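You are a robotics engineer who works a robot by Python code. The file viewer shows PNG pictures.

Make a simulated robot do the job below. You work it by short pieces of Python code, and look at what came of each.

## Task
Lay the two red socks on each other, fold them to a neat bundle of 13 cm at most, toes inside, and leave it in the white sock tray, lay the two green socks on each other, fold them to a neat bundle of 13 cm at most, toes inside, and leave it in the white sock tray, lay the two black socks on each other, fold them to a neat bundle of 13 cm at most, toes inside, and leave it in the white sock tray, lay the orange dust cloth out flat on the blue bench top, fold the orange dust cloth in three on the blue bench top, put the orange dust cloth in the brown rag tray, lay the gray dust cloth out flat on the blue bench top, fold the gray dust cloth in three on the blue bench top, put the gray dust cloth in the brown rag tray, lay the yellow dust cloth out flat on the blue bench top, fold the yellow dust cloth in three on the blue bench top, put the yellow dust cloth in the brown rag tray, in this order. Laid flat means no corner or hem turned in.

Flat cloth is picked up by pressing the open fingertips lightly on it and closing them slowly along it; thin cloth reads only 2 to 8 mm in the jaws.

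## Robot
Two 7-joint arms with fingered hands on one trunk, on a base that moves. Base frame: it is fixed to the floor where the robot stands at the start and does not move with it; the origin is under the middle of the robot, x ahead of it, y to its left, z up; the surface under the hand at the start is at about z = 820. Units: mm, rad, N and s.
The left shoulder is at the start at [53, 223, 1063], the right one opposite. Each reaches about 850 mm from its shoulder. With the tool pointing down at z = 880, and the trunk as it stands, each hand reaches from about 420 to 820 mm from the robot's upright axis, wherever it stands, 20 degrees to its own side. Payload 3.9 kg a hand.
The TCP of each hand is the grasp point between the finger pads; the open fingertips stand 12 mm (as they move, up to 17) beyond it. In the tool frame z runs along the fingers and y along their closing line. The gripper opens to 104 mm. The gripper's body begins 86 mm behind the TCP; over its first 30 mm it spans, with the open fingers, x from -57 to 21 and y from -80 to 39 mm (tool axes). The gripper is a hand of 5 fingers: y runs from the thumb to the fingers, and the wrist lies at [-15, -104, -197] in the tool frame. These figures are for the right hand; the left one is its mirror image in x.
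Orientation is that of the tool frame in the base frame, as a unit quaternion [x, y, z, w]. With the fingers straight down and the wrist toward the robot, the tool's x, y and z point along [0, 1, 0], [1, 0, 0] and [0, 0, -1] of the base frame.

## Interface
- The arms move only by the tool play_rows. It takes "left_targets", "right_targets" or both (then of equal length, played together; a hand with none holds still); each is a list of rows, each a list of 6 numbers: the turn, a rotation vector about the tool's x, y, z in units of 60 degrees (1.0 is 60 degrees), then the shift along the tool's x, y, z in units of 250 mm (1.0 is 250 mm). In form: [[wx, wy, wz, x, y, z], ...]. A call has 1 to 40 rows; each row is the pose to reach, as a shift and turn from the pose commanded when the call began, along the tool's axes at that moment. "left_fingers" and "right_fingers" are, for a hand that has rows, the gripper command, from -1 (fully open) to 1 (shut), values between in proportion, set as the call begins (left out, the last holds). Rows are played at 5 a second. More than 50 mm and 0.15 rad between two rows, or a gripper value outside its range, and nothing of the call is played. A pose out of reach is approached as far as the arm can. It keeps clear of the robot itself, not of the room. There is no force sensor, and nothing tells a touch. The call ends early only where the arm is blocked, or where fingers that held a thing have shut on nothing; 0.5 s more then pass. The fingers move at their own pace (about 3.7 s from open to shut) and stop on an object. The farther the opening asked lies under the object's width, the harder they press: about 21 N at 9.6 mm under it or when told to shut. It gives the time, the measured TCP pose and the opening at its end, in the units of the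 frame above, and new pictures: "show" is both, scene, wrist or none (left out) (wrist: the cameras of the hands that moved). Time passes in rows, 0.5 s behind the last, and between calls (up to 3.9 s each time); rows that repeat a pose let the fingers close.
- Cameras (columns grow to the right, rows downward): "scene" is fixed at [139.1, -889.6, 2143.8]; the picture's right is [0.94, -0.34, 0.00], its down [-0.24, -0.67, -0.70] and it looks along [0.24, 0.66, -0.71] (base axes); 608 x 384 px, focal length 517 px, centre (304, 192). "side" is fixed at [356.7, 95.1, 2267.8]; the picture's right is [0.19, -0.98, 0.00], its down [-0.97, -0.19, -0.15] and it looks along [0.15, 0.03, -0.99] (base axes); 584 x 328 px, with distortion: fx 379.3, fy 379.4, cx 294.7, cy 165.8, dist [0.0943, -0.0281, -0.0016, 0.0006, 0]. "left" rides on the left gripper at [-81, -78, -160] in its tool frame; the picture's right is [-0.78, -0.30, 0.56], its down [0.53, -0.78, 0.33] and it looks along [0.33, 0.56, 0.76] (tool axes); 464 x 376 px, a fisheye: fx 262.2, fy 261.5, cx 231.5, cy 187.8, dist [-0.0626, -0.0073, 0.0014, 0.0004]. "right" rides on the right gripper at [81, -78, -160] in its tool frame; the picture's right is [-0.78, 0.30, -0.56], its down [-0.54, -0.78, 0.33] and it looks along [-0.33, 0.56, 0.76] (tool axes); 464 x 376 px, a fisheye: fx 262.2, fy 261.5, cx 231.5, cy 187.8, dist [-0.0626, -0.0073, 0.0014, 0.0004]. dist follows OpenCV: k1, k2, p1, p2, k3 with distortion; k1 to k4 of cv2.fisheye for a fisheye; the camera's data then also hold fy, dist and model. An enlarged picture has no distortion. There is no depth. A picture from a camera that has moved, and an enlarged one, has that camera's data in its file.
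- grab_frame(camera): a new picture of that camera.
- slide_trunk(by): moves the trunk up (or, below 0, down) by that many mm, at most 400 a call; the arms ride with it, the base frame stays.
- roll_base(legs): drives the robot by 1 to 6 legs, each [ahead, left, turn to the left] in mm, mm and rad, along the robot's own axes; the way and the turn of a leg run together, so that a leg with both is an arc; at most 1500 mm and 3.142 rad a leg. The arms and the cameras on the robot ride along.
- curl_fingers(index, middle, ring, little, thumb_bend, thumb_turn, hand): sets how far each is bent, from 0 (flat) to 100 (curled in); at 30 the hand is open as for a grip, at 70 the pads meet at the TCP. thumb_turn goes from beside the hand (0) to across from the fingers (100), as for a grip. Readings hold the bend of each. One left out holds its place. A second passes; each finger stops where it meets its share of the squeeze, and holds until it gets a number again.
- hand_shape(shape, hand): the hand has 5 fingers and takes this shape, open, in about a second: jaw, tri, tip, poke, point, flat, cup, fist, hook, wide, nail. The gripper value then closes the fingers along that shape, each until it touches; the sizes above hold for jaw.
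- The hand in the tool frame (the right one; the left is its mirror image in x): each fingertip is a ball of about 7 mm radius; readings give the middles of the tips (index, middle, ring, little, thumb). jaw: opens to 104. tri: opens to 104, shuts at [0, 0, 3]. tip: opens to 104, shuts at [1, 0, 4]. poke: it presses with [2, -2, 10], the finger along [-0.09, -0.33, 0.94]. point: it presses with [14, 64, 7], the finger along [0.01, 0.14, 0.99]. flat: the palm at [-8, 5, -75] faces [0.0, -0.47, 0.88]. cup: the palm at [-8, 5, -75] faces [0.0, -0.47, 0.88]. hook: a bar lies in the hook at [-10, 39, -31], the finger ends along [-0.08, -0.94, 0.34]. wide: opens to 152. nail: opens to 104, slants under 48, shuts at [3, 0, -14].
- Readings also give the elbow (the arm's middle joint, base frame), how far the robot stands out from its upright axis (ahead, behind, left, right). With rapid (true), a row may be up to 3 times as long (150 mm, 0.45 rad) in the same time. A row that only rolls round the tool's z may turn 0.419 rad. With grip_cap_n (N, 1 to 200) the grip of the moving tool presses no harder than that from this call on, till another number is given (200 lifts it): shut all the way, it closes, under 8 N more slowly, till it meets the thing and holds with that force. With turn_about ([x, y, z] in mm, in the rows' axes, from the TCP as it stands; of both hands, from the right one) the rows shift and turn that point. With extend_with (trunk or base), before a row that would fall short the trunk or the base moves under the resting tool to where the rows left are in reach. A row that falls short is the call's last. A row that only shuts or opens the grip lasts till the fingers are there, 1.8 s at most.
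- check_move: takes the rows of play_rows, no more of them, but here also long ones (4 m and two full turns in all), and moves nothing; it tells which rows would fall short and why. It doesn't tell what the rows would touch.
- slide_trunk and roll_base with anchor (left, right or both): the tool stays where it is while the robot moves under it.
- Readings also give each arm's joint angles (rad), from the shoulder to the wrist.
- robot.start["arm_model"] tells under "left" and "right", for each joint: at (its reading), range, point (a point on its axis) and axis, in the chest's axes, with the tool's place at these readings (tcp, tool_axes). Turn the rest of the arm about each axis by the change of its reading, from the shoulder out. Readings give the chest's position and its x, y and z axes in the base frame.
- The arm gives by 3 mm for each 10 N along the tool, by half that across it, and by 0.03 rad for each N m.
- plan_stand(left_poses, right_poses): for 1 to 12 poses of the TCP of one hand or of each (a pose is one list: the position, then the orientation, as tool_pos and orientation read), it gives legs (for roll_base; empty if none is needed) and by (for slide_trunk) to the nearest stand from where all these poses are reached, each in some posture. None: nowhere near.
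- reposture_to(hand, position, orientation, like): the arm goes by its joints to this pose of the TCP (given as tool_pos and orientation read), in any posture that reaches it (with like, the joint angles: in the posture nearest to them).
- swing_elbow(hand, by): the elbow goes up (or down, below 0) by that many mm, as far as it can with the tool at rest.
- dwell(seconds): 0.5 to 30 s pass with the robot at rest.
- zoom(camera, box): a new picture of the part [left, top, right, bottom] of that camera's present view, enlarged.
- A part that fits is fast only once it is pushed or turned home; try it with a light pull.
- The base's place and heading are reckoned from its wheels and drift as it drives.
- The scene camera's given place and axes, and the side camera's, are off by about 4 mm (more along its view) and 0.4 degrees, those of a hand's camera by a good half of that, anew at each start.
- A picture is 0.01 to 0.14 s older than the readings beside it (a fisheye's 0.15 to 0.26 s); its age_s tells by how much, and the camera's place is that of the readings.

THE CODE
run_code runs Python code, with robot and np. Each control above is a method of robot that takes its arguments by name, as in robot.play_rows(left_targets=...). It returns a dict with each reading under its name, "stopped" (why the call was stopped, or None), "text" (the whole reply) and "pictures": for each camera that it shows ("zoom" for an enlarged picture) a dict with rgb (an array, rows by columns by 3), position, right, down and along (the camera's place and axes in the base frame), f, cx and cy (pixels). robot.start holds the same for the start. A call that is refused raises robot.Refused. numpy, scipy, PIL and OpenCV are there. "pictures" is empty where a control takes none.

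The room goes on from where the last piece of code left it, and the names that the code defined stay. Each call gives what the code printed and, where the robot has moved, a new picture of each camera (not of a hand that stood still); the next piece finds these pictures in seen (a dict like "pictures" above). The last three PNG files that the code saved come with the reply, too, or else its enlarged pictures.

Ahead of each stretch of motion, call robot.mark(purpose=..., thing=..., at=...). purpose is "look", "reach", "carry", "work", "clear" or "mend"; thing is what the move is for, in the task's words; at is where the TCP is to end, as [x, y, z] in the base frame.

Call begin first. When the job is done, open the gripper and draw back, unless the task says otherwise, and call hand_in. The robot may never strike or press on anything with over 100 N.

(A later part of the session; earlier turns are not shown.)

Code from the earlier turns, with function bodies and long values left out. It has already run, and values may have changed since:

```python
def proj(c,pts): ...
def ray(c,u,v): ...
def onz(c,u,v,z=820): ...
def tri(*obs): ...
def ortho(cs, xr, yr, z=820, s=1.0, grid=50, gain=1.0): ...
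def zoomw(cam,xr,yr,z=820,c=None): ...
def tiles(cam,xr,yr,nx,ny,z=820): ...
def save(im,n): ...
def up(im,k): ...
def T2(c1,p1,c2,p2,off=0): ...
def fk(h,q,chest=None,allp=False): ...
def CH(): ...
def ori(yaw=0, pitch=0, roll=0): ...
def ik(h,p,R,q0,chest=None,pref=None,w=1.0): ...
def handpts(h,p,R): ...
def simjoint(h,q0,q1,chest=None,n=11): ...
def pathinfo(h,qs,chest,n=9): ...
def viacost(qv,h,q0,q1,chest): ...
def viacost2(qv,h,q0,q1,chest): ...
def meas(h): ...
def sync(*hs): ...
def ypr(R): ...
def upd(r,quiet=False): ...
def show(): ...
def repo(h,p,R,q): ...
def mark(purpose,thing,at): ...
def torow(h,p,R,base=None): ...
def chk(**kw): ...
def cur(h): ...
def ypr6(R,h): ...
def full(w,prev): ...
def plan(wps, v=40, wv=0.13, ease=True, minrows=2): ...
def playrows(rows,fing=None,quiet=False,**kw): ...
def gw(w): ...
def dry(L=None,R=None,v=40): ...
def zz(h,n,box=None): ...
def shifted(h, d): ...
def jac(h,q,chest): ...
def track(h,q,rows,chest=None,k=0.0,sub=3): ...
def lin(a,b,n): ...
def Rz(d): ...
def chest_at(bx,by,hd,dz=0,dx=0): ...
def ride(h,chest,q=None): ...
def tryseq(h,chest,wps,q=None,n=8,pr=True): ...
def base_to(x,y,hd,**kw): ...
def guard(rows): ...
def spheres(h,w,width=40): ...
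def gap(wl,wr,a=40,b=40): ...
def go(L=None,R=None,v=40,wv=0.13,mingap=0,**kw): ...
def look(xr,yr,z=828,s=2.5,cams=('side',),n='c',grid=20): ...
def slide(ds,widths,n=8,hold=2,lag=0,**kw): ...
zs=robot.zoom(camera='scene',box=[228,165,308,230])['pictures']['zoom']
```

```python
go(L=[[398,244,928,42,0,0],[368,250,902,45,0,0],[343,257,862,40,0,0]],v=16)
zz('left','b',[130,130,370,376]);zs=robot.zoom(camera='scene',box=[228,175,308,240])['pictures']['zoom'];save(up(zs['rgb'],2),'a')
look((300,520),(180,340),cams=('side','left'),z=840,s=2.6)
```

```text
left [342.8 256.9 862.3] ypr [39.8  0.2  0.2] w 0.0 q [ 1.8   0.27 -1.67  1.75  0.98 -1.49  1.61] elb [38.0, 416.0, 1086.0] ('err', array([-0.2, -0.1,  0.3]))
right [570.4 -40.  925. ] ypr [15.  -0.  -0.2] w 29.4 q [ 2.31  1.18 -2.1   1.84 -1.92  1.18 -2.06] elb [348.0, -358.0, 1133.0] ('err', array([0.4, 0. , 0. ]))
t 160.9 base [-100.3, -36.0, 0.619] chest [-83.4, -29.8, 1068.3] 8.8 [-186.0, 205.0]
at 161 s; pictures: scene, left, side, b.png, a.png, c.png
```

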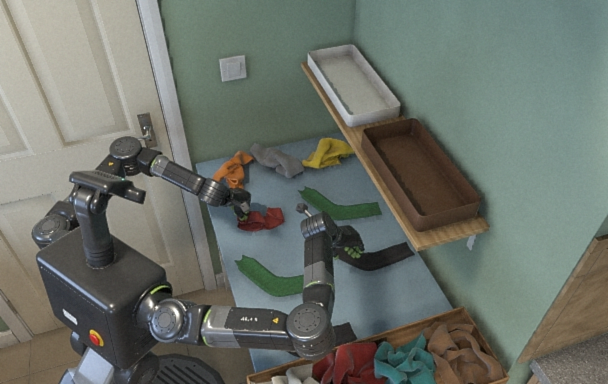

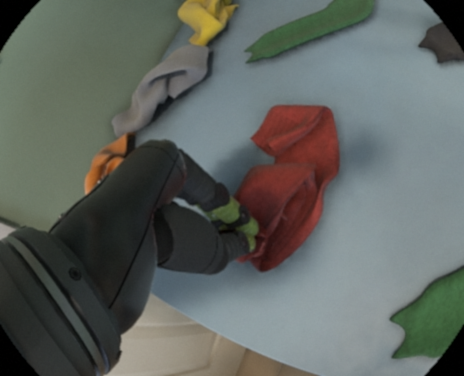

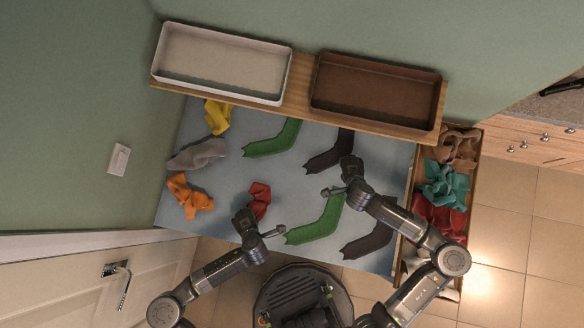

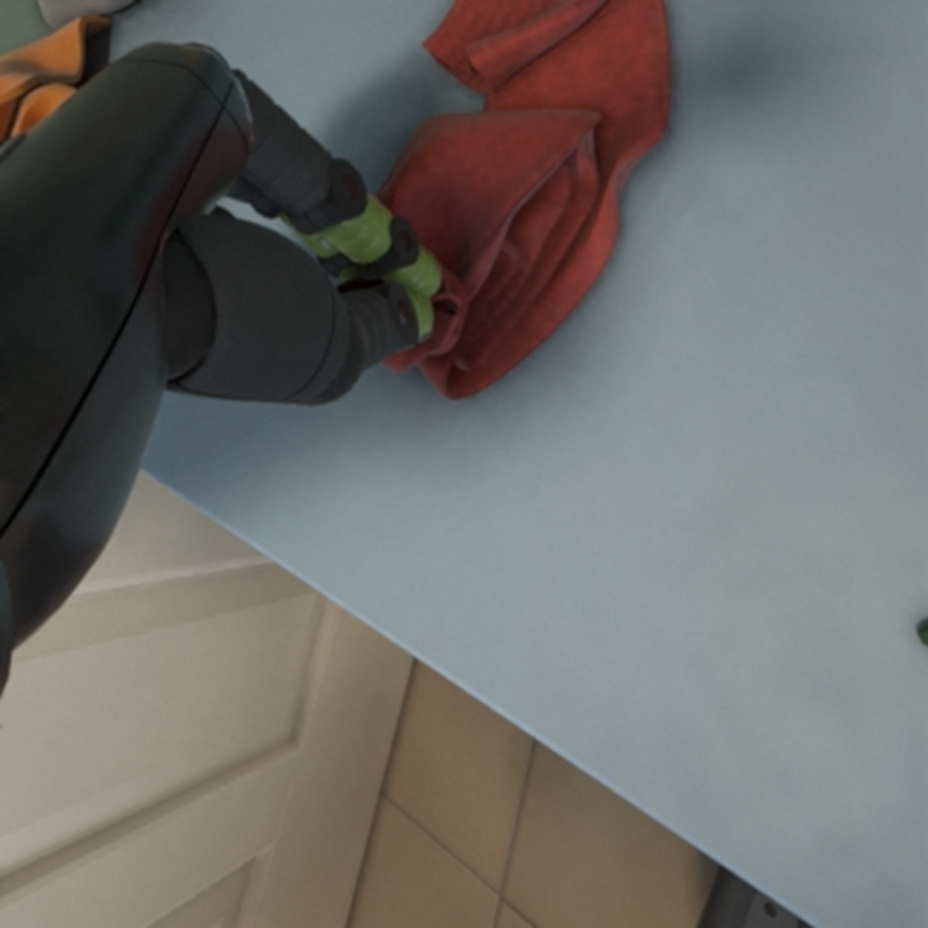

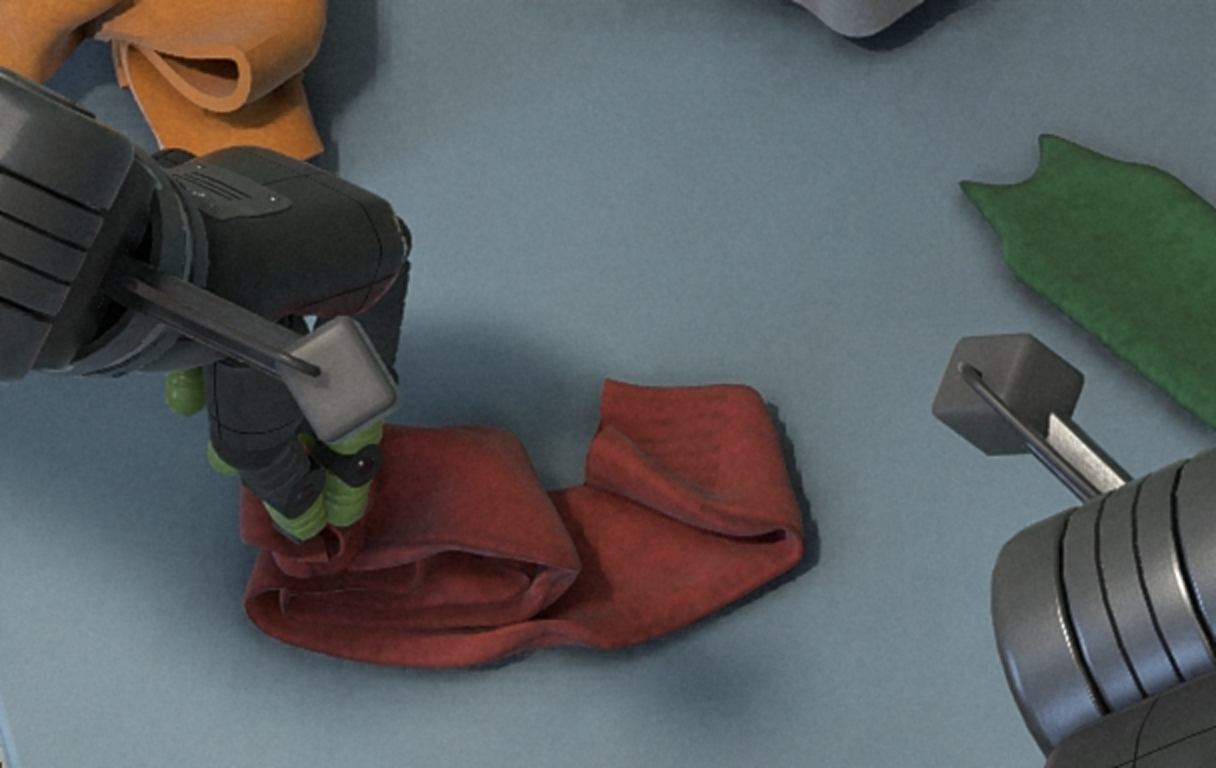

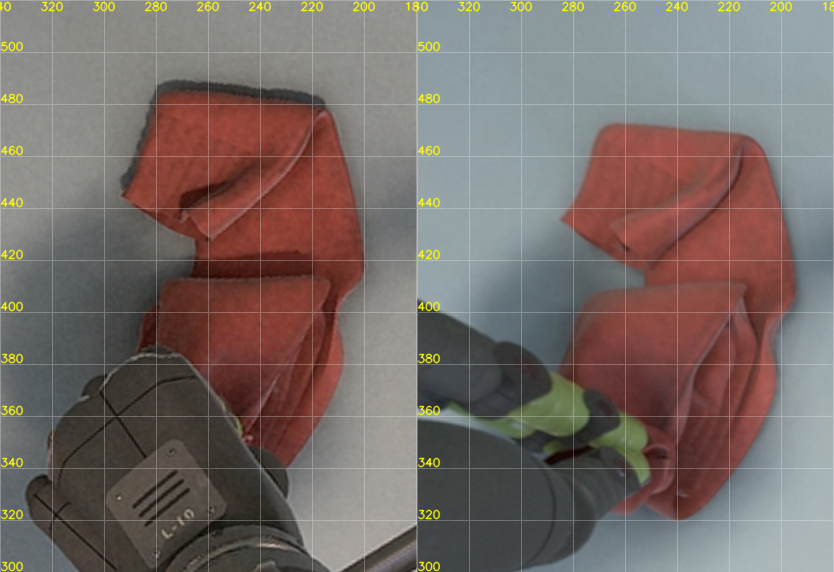

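```python
go(L=[[343,257,854]],v=8,quiet=True)
slide({'left':[0,0,0]},{'left':22},n=1,hold=2,quiet=True)
go(L=[[342,257,890,35,0,0],[420,285,893,-27,0,0]],v=[15,25])
zl=zz('left','b',[190,150,370,330]);zs=robot.zoom(camera='scene',box=[228,185,308,240])['pictures']['zoom'];save(up(zs['rgb'],2),'a')
look((300,520),(180,340),cams=('side','left'),z=835,s=2.6)
```

```text
left [419.7 285.4 893.6] ypr [-26.9   0.5   0.1] w 21.8 q [ 1.71  0.28 -1.45  1.21  1.63 -1.03 -0.19] elb [36.0, 419.0, 1061.0] ('err', array([-0.3,  0.4,  0.6]))
right [570.2 -39.9 925.1] ypr [15.  -0.  -0.2] w 29.4 q [ 2.31  1.18 -2.1   1.84 -1.93  1.18 -2.06] elb [347.0, -358.0, 1133.0] ('err', array([0.2, 0.1, 0.1]))
t 167.0 base [-100.3, -36.0, 0.619] chest [-83.3, -29.7, 1068.5] 8.8 [-186.0, 205.0]
at 167 s; pictures: scene, left, side, b.png, a.png, c.png
```

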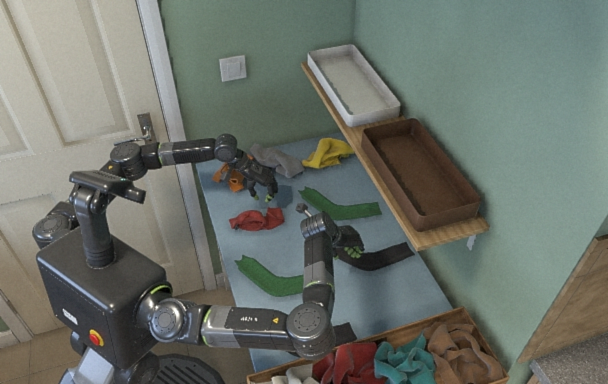

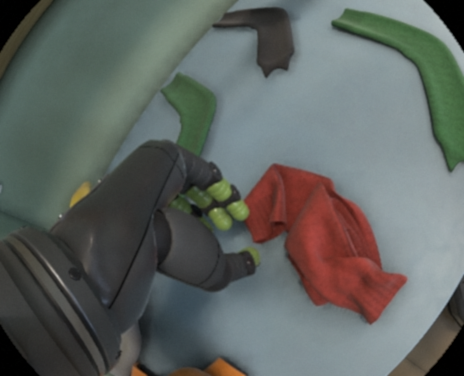

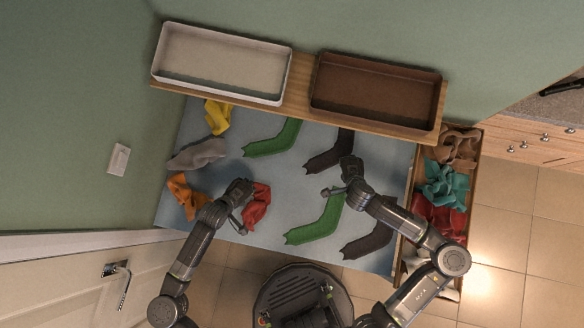

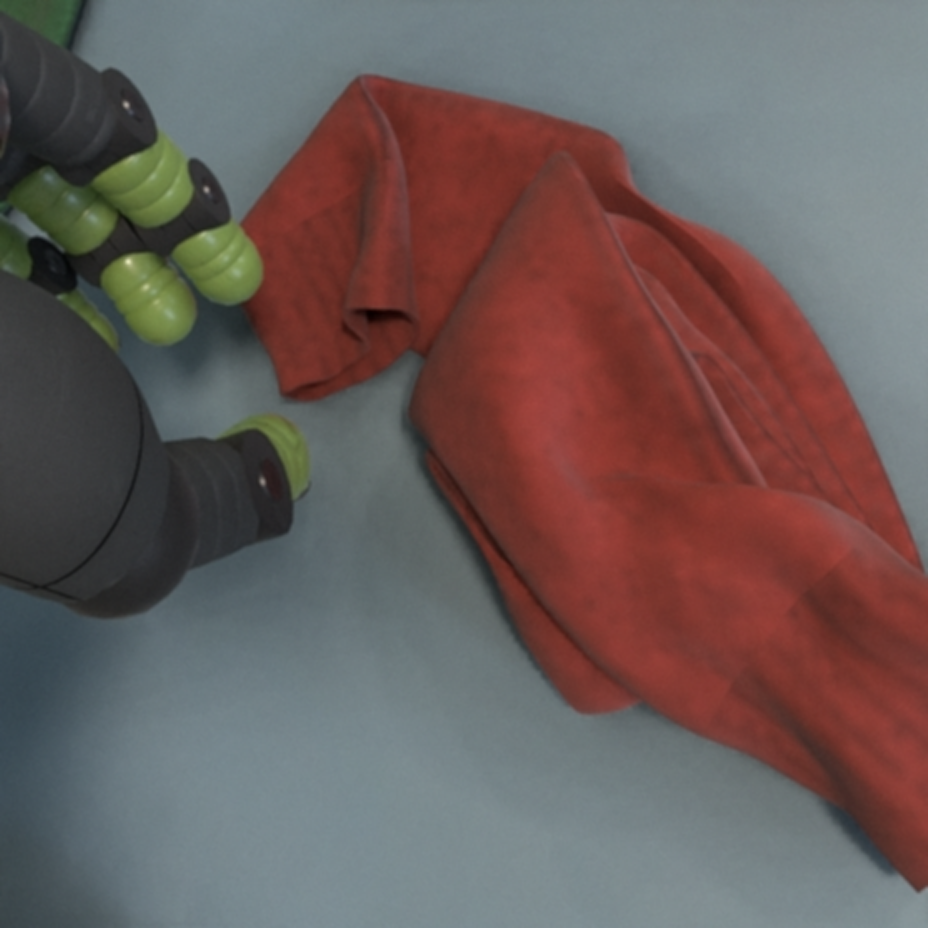

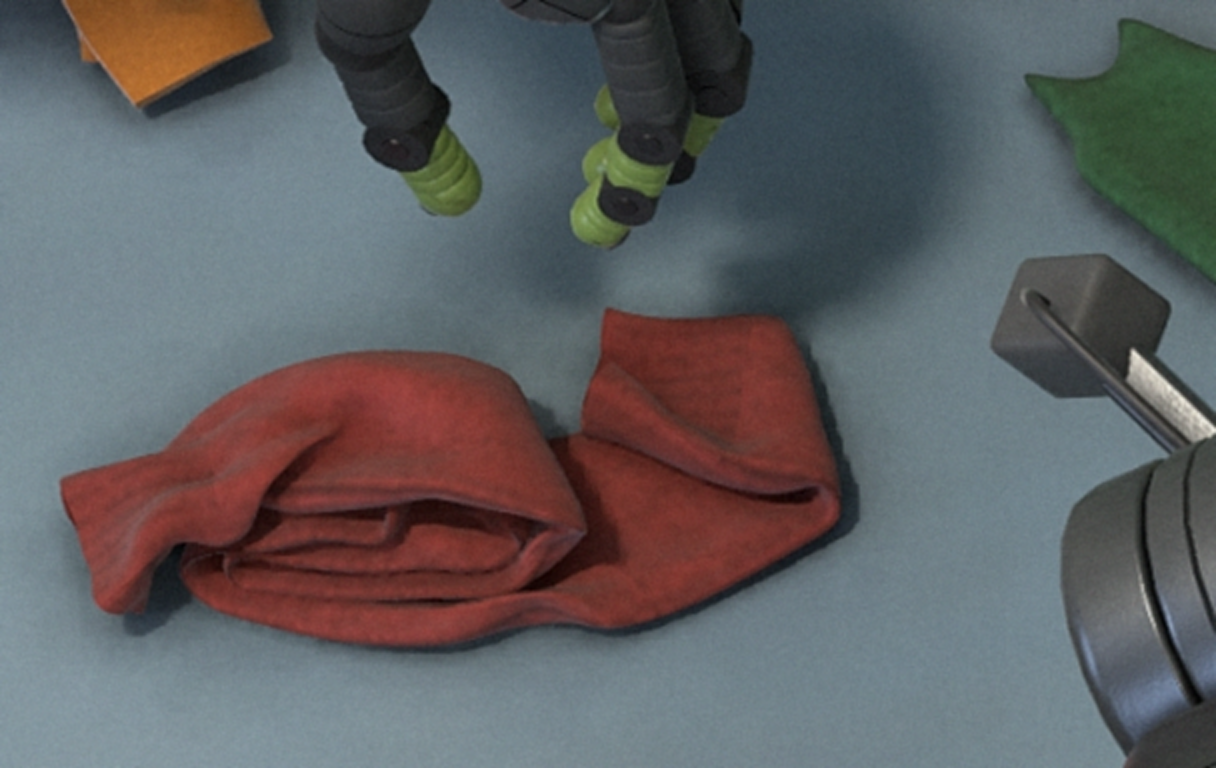

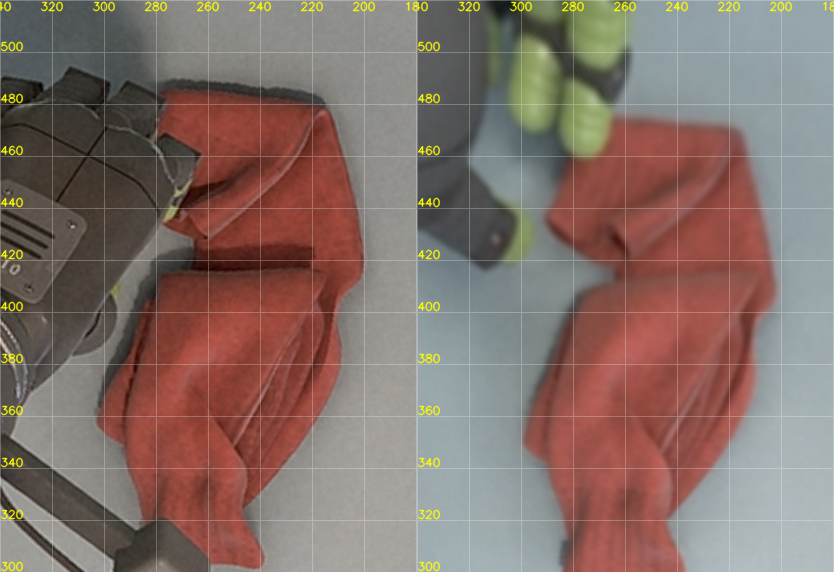

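```python
for n_,a,b in[('inner crease R',(565,153),(583,532)),('outer cuff L',(283,395),(607,310)),('outer pleat',(350,310),(603,365)),('outer fold R',(365,76),(833,495)),('flap edge',(765,485),(262,507))]:
    print(n_,T2(zl,a,zs,b))
# height of the flap's top from the silhouettes
for zz_ in(850,858,866): print(zz_,onz(zs,400/2,352/2,zz_).round(),onz(zs,420/2,497/2,zz_).round(),onz(zl,690/2,355/2,zz_).round())
```

```text
inner crease R (array([406.7, 212.4, 849. ]), [0.8, 0.8])
outer cuff L (array([436.6, 291.7, 834.9]), [0.7, 0.7])
outer pleat (array([428.1, 264.9, 846.1]), [0.3, 0.3])
outer fold R (array([470. , 215.8, 833.8]), [0.8, 0.8])
flap edge (array([340.5, 246.3, 849.7]), [2.7, 2.7])
850 [382. 283. 850.] [374. 236. 850.] [364. 234. 850.]
858 [381. 275. 858.] [372. 229. 858.] [362. 235. 858.]
866 [379. 268. 866.] [371. 222. 866.] [360. 235. 866.]
at 167 s; pictures: none, as the robot has not moved
```

```python
go(L=[[388,252,885,-15,0,0],[384,248,857]],wl=24,v=[22,10],quiet=True)
slide({'left':[0,0,0]},{'left':0},n=1,hold=4,quiet=True)
go(L=[[392,247,864],[408,246,863]],v=8)
zl=zz('left','b',[190,150,390,350]);zs=robot.zoom(camera='scene',box=[228,185,308,240])['pictures']['zoom'];save(up(zs['rgb'],2),'a')
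look((280,500),(180,340),cams=('side','left'),z=840,s=2.6)
```

```text
left [407.6 246.4 863.2] ypr [-15.   -0.    0.2] w 0.0 q [ 1.72  0.29 -1.57  1.42  1.37 -0.95  0.32] elb [35.0, 420.0, 1062.0] ('err', array([-0.4,  0.4,  0.2]))
right [570.3 -40.  925. ] ypr [15.  -0.  -0.2] w 29.4 q [ 2.31  1.18 -2.1   1.84 -1.93  1.18 -2.06] elb [347.0, -358.0, 1134.0] ('err', array([0.3, 0. , 0. ]))
t 172.9 base [-100.3, -36.0, 0.619] chest [-83.5, -30.0, 1069.1] 8.7 [-186.0, 205.0]
at 173 s; pictures: scene, left, side, b.png, a.png, c.png
```

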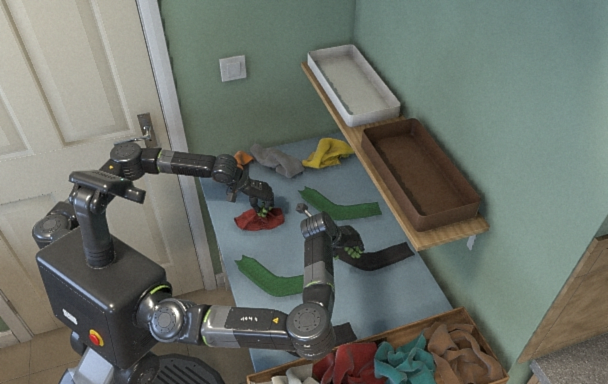

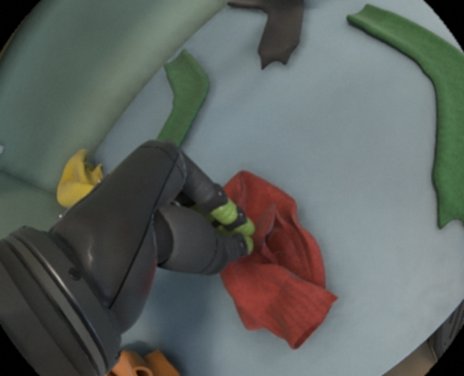

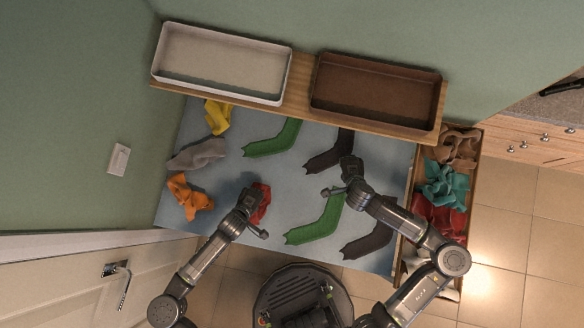

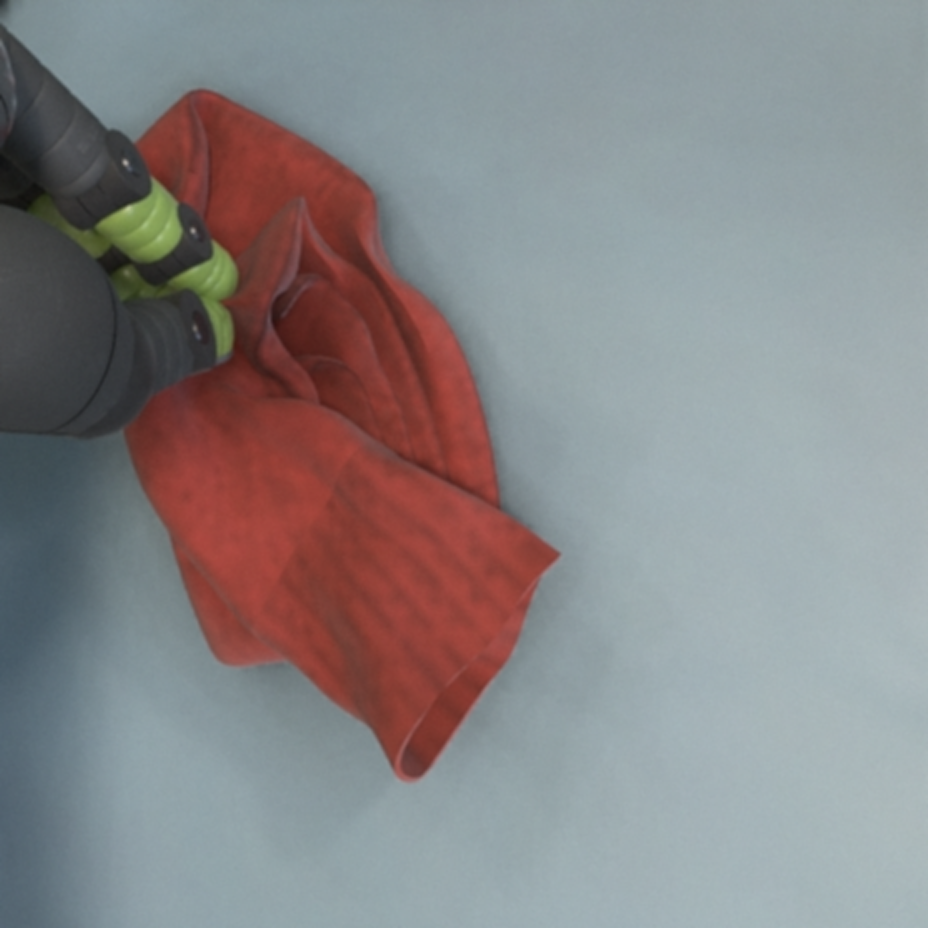

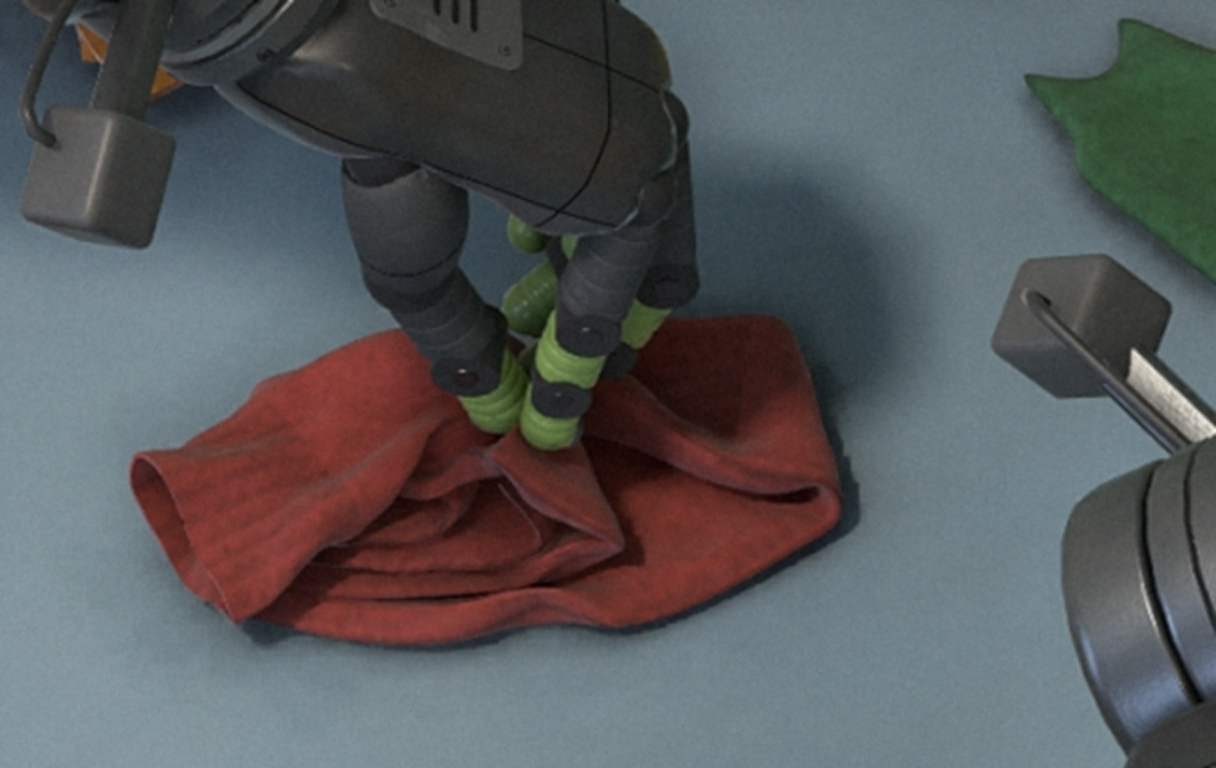

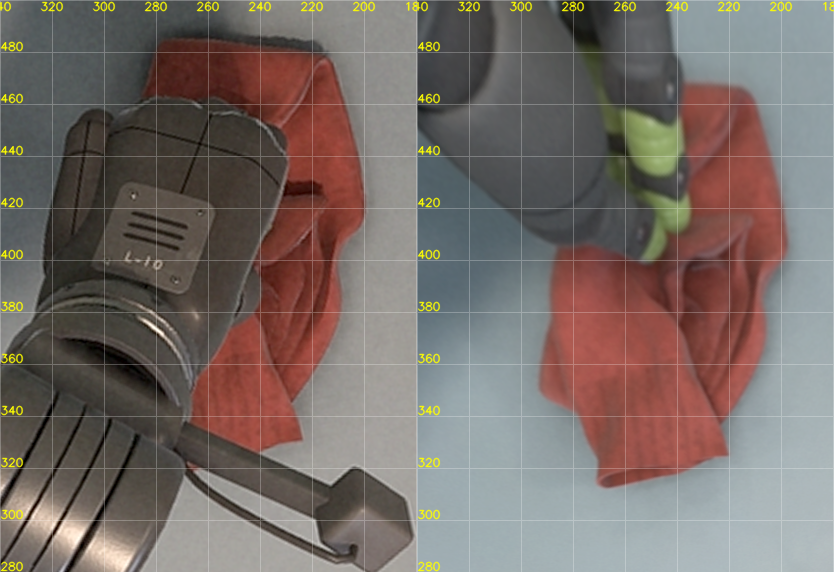

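```python
go(L=[[412,246,861]],v=8,quiet=True)
slide({'left':[0,0,0]},{'left':22},n=1,hold=2,quiet=True)
go(L=[[416,249,886,-18,0,0],[441,267,880,-27,0,0],[442,267,838]],wl=22,v=[14,18,12],quiet=True)
zz('left','a')
slide({'left':[0,4,0]},{'left':0},n=2,hold=3,lag=2,quiet=True)
go(L=[[444,262,865,-25,5,0],[428,254,905,-20,12,0]],v=15)
zl=zz('left','b',[150,150,390,376]);zs=robot.zoom(camera='scene',box=[228,175,308,235])['pictures']['zoom'];save(up(zs['rgb'],2),'c')
```

```text
left [427.9 254.6 905.4] ypr [-20.   11.9   0.2] w 0.0 q [ 1.7   0.36 -1.49  1.44  1.41 -0.8   0.16] elb [17.0, 435.0, 1057.0] ('err', array([-0.1,  0.6,  0.4]))
right [570.5 -40.  924.8] ypr [15.  -0.  -0.2] w 29.4 q [ 2.31  1.18 -2.1   1.84 -1.92  1.18 -2.06] elb [348.0, -358.0, 1133.0] ('err', array([ 0.5,  0. , -0.2]))
t 182.4 base [-100.3, -36.0, 0.619] chest [-83.2, -29.5, 1068.1] 8.8 [-186.0, 205.0]
at 183 s; pictures: scene, left, side, a.png, b.png, c.png
```

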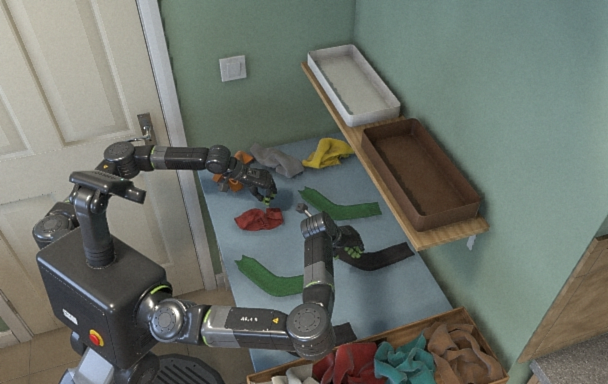

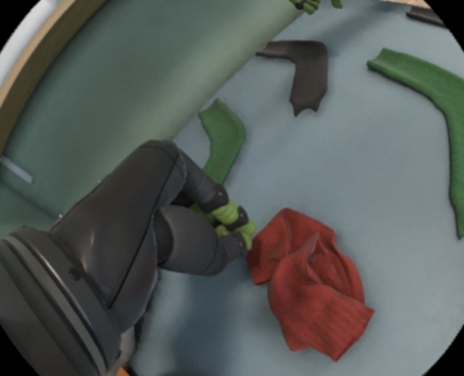

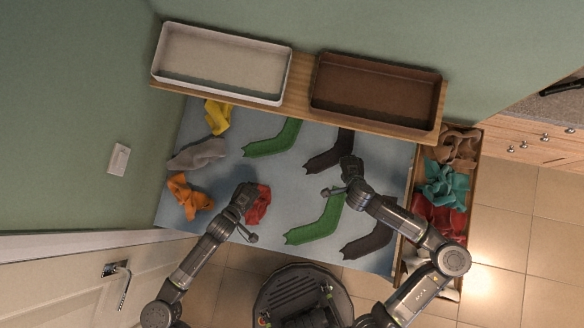

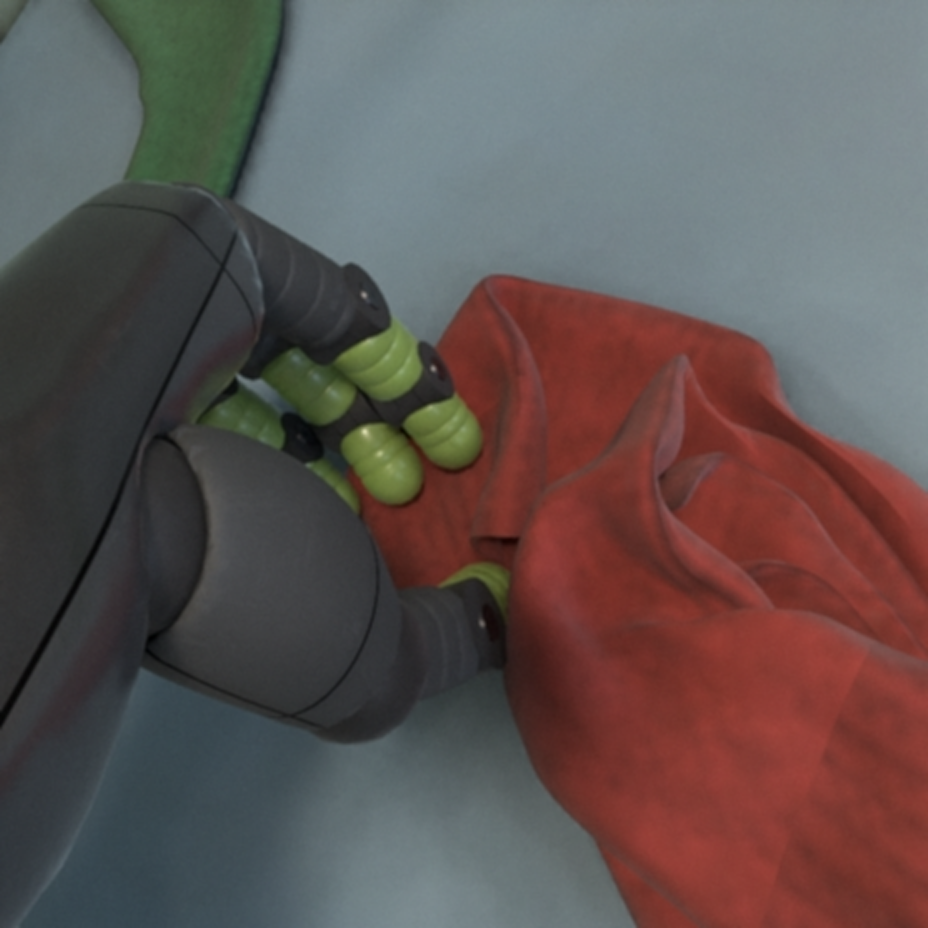

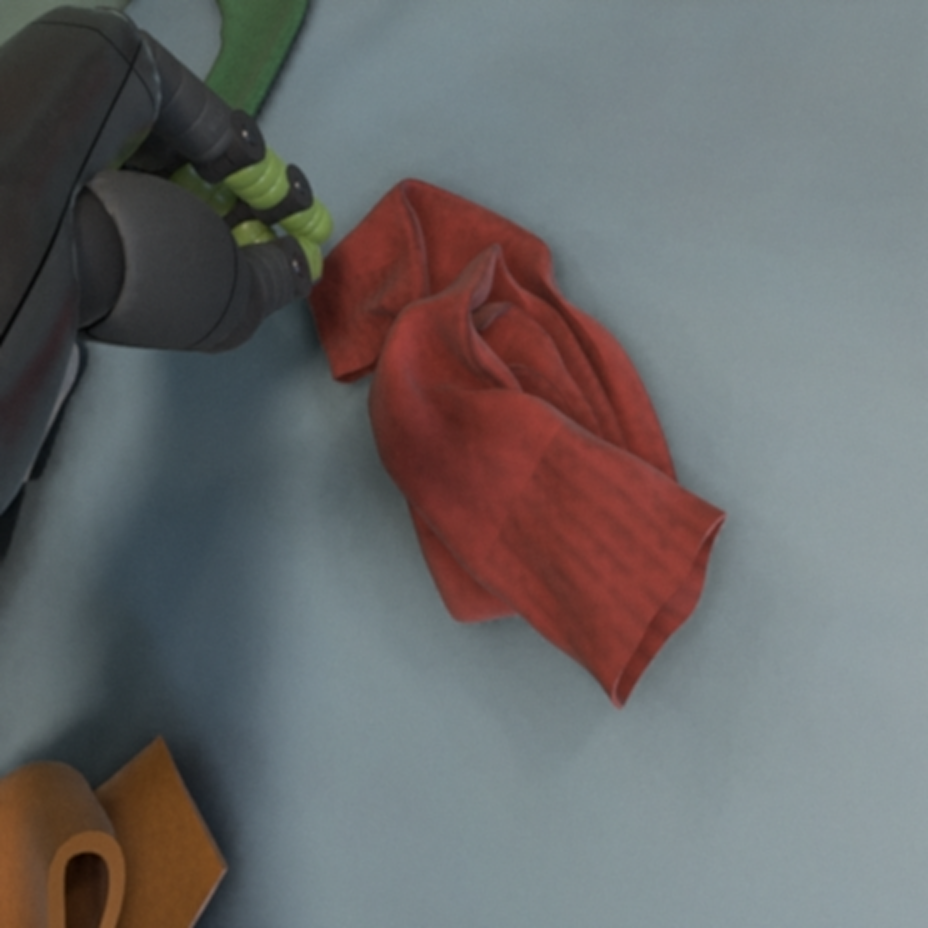

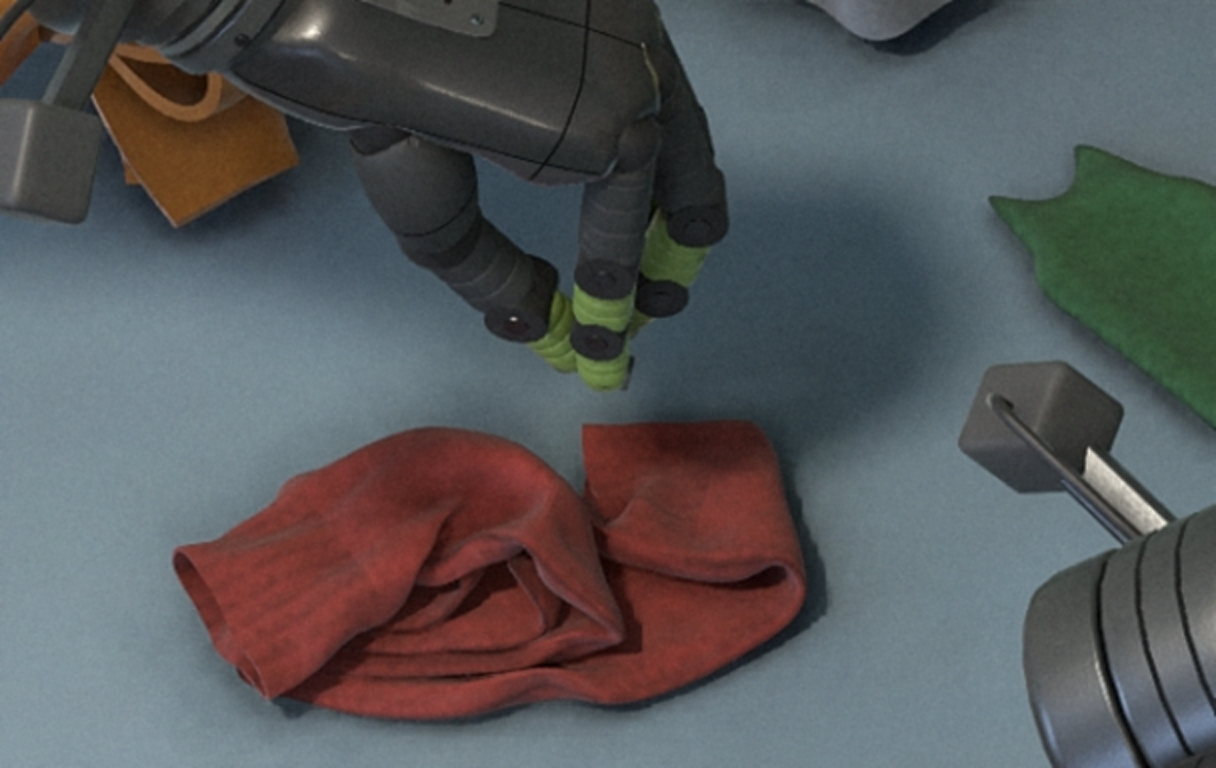

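```python
look((280,500),(180,340),cams=('left','scene'),z=835,s=3.5)
zl=zz('left','b',[230,190,340,300]);zs=robot.zoom(camera='scene',box=[250,198,295,228])['pictures']['zoom'];save(up(zs['rgb'],2),'a')
```

```text
at 183 s; pictures: c.png, b.png, a.png
```

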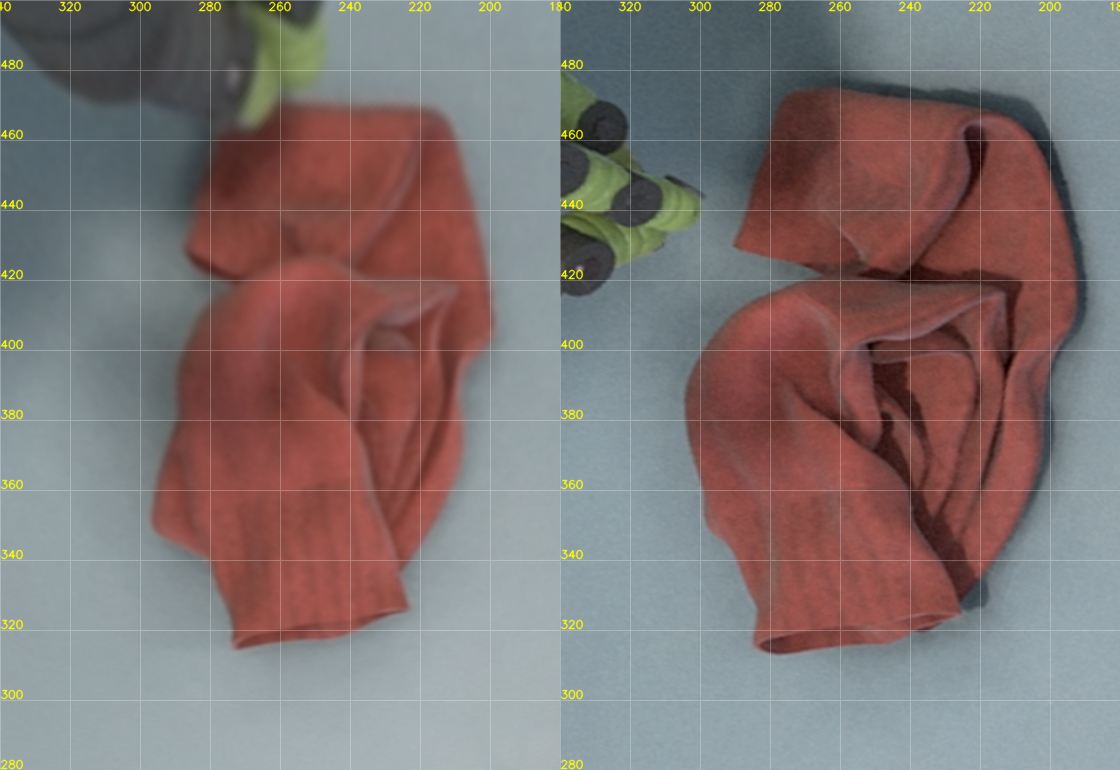

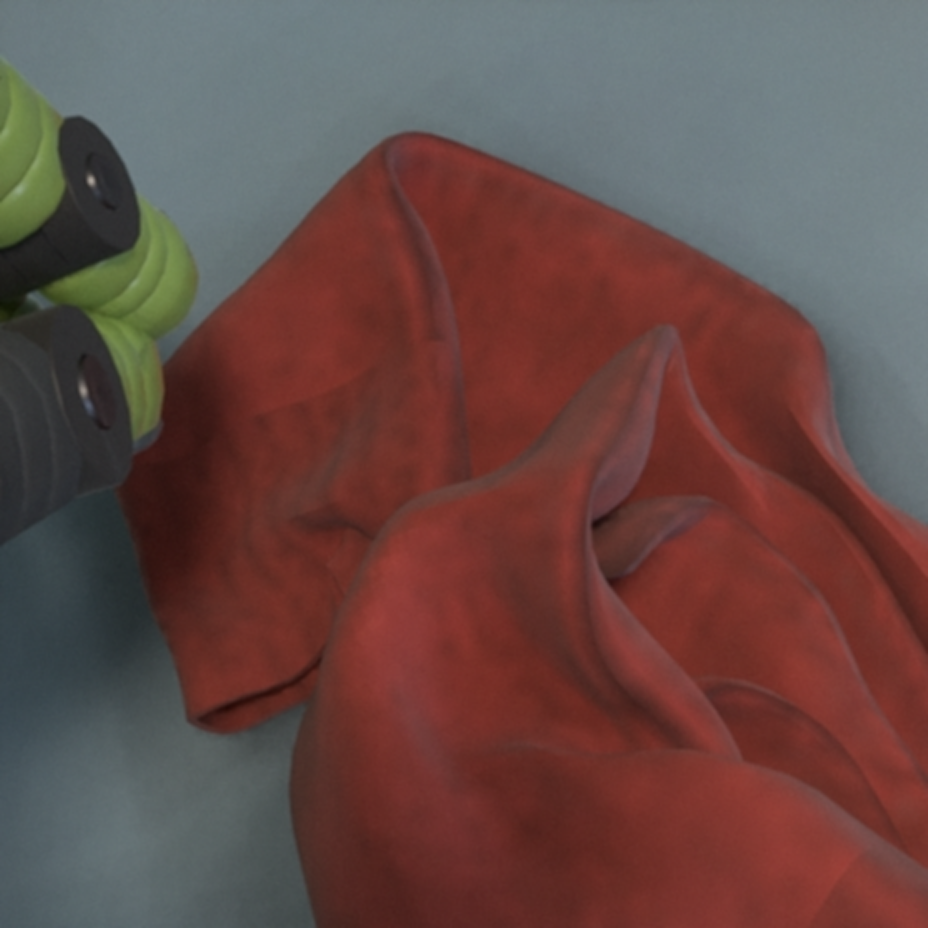

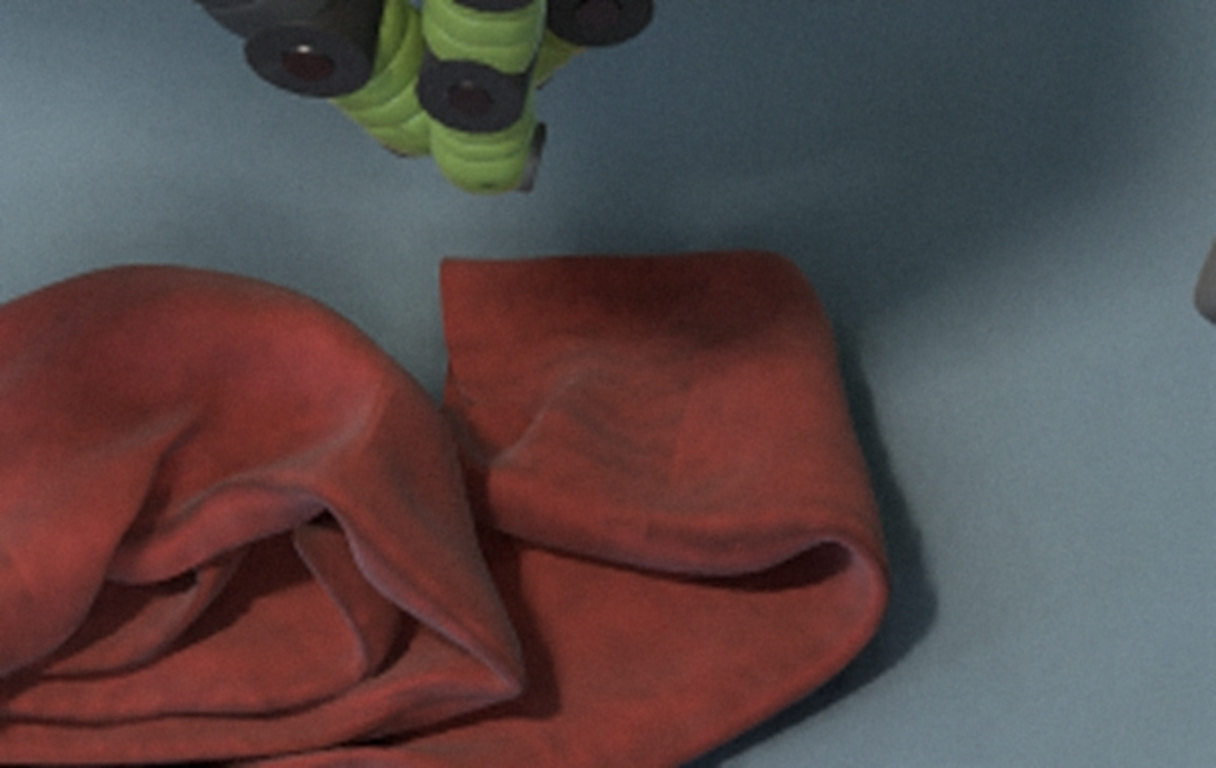

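```python
go(L=[[450,257,875,-15,0,0],[451,258,835]],wl=18,v=[18,10],quiet=True); show()
slide({'left':[0,0,0]},{'left':0},n=1,hold=4,quiet=True)
go(L=[[452,256,862,-15,3,0],[440,252,892,-15,8,0]],v=14)
zl=zz('left','b',[150,150,390,376]);zs=robot.zoom(camera='scene',box=[228,175,308,235])['pictures']['zoom'];save(up(zs['rgb'],2),'c')
```

```text
left [450.7 258.3 835.8] ypr [-15.1   0.1   0.2] w 17.5 q [ 1.67  0.17 -1.58  1.16  1.44 -0.89  0.15] elb [62.0, 393.0, 1046.0] ('err', array([-0.3,  0.3,  0.8]))
right [570.3 -40.1 925. ] ypr [15.  -0.  -0.2] w 29.4 q [ 2.31  1.18 -2.1   1.84 -1.92  1.18 -2.06] elb [348.0, -358.0, 1133.0] ('err', array([ 0.3, -0.1,  0. ]))
t 184.9 base [-100.3, -36.0, 0.619] chest [-83.1, -29.8, 1068.1] 8.8 [-186.0, 205.0]
left [439.9 251.7 892. ] ypr [-15.    8.1   0. ] w 0.0 q [ 1.73  0.28 -1.54  1.37  1.37 -0.83  0.28] elb [36.0, 419.0, 1066.0] ('err', array([-0.1, -0.3,  0. ]))
right [570.5 -40.  924.8] ypr [15.  -0.  -0.2] w 29.4 q [ 2.31  1.18 -2.1   1.84 -1.93  1.18 -2.06] elb [348.0, -358.0, 1133.0] ('err', array([ 0.5,  0. , -0.2]))
t 189.0 base [-100.3, -36.0, 0.619] chest [-83.3, -29.7, 1068.6] 8.8 [-186.0, 205.0]
at 190 s; pictures: scene, left, side, b.png, c.png
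```

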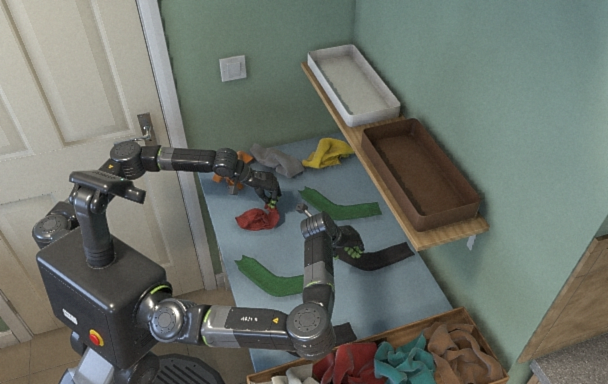

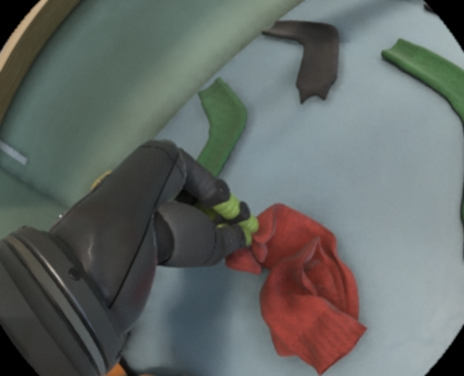

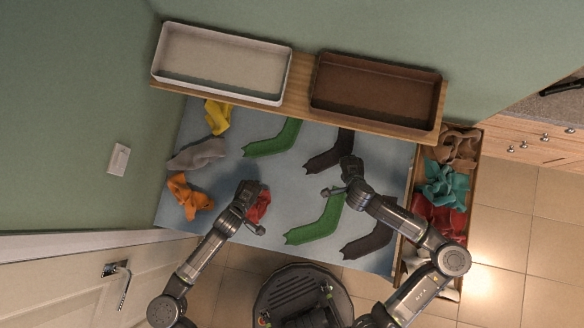

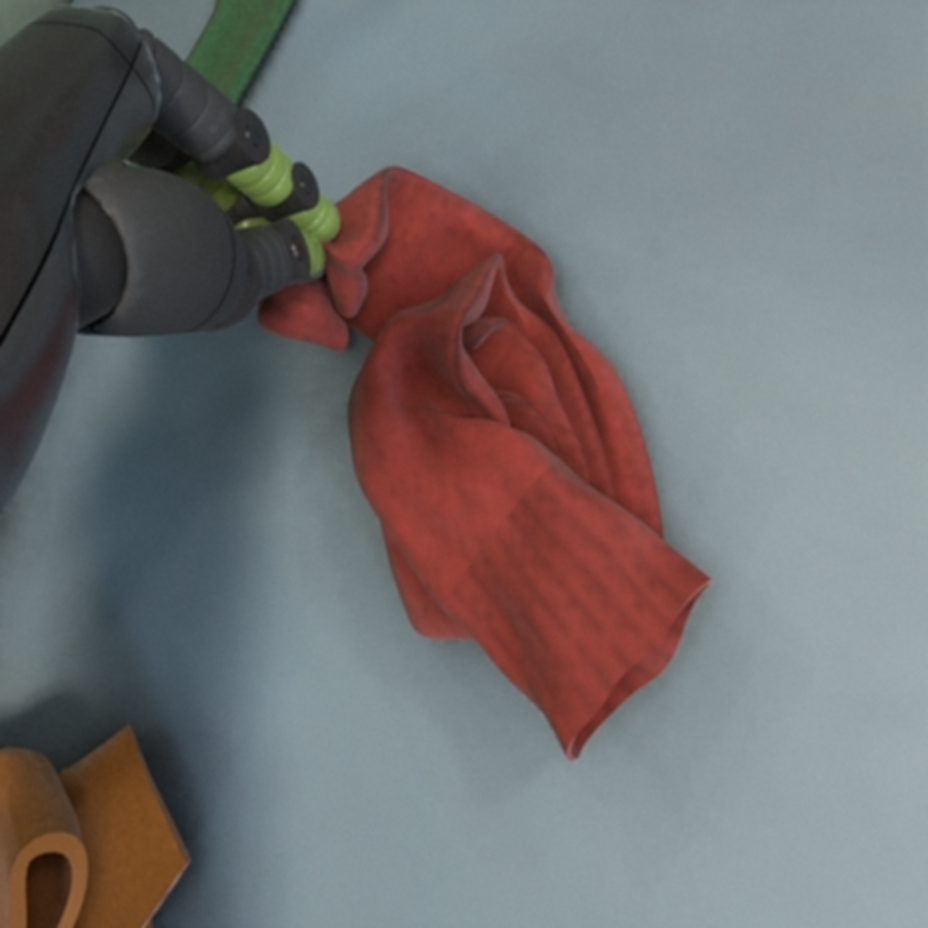

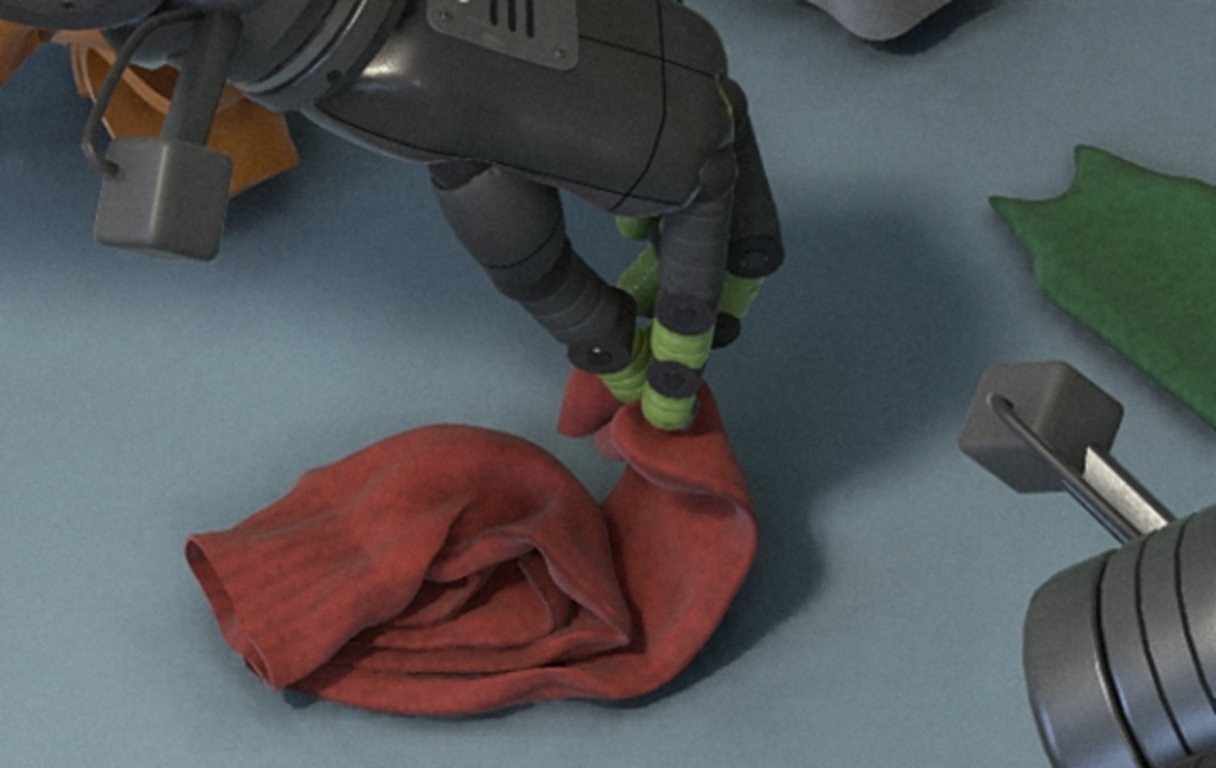

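```python
go(L=[[412,248,906,-15,0,0],[385,247,892,-15,-10,0],[376,247,868,-15,-15,0]],v=13)
zl=zz('left','b',[150,150,390,376]);zs=robot.zoom(camera='scene',box=[228,175,308,235])['pictures']['zoom'];save(up(zs['rgb'],2),'a')
look((280,480),(180,340),cams=('side','left','scene'),z=840,s=2.6)
```

```text
left [375.9 246.7 867.8] ypr [-14.9 -14.9   0.2] w 0.0 q [ 1.79  0.21 -1.6   1.33  1.53 -1.2   0.26] elb [53.0, 402.0, 1084.0] ('err', array([-0.1, -0.3, -0.2]))
right [570.4 -40.  924.9] ypr [15.  -0.  -0.2] w 29.4 q [ 2.31  1.18 -2.1   1.84 -1.93  1.18 -2.06] elb [348.0, -358.0, 1133.0] ('err', array([ 0.4,  0. , -0.1]))
t 196.1 base [-100.3, -36.0, 0.619] chest [-83.2, -30.0, 1068.6] 8.8 [-186.0, 205.0]
at 197 s; pictures: scene, left, side, b.png, a.png, c.png
```

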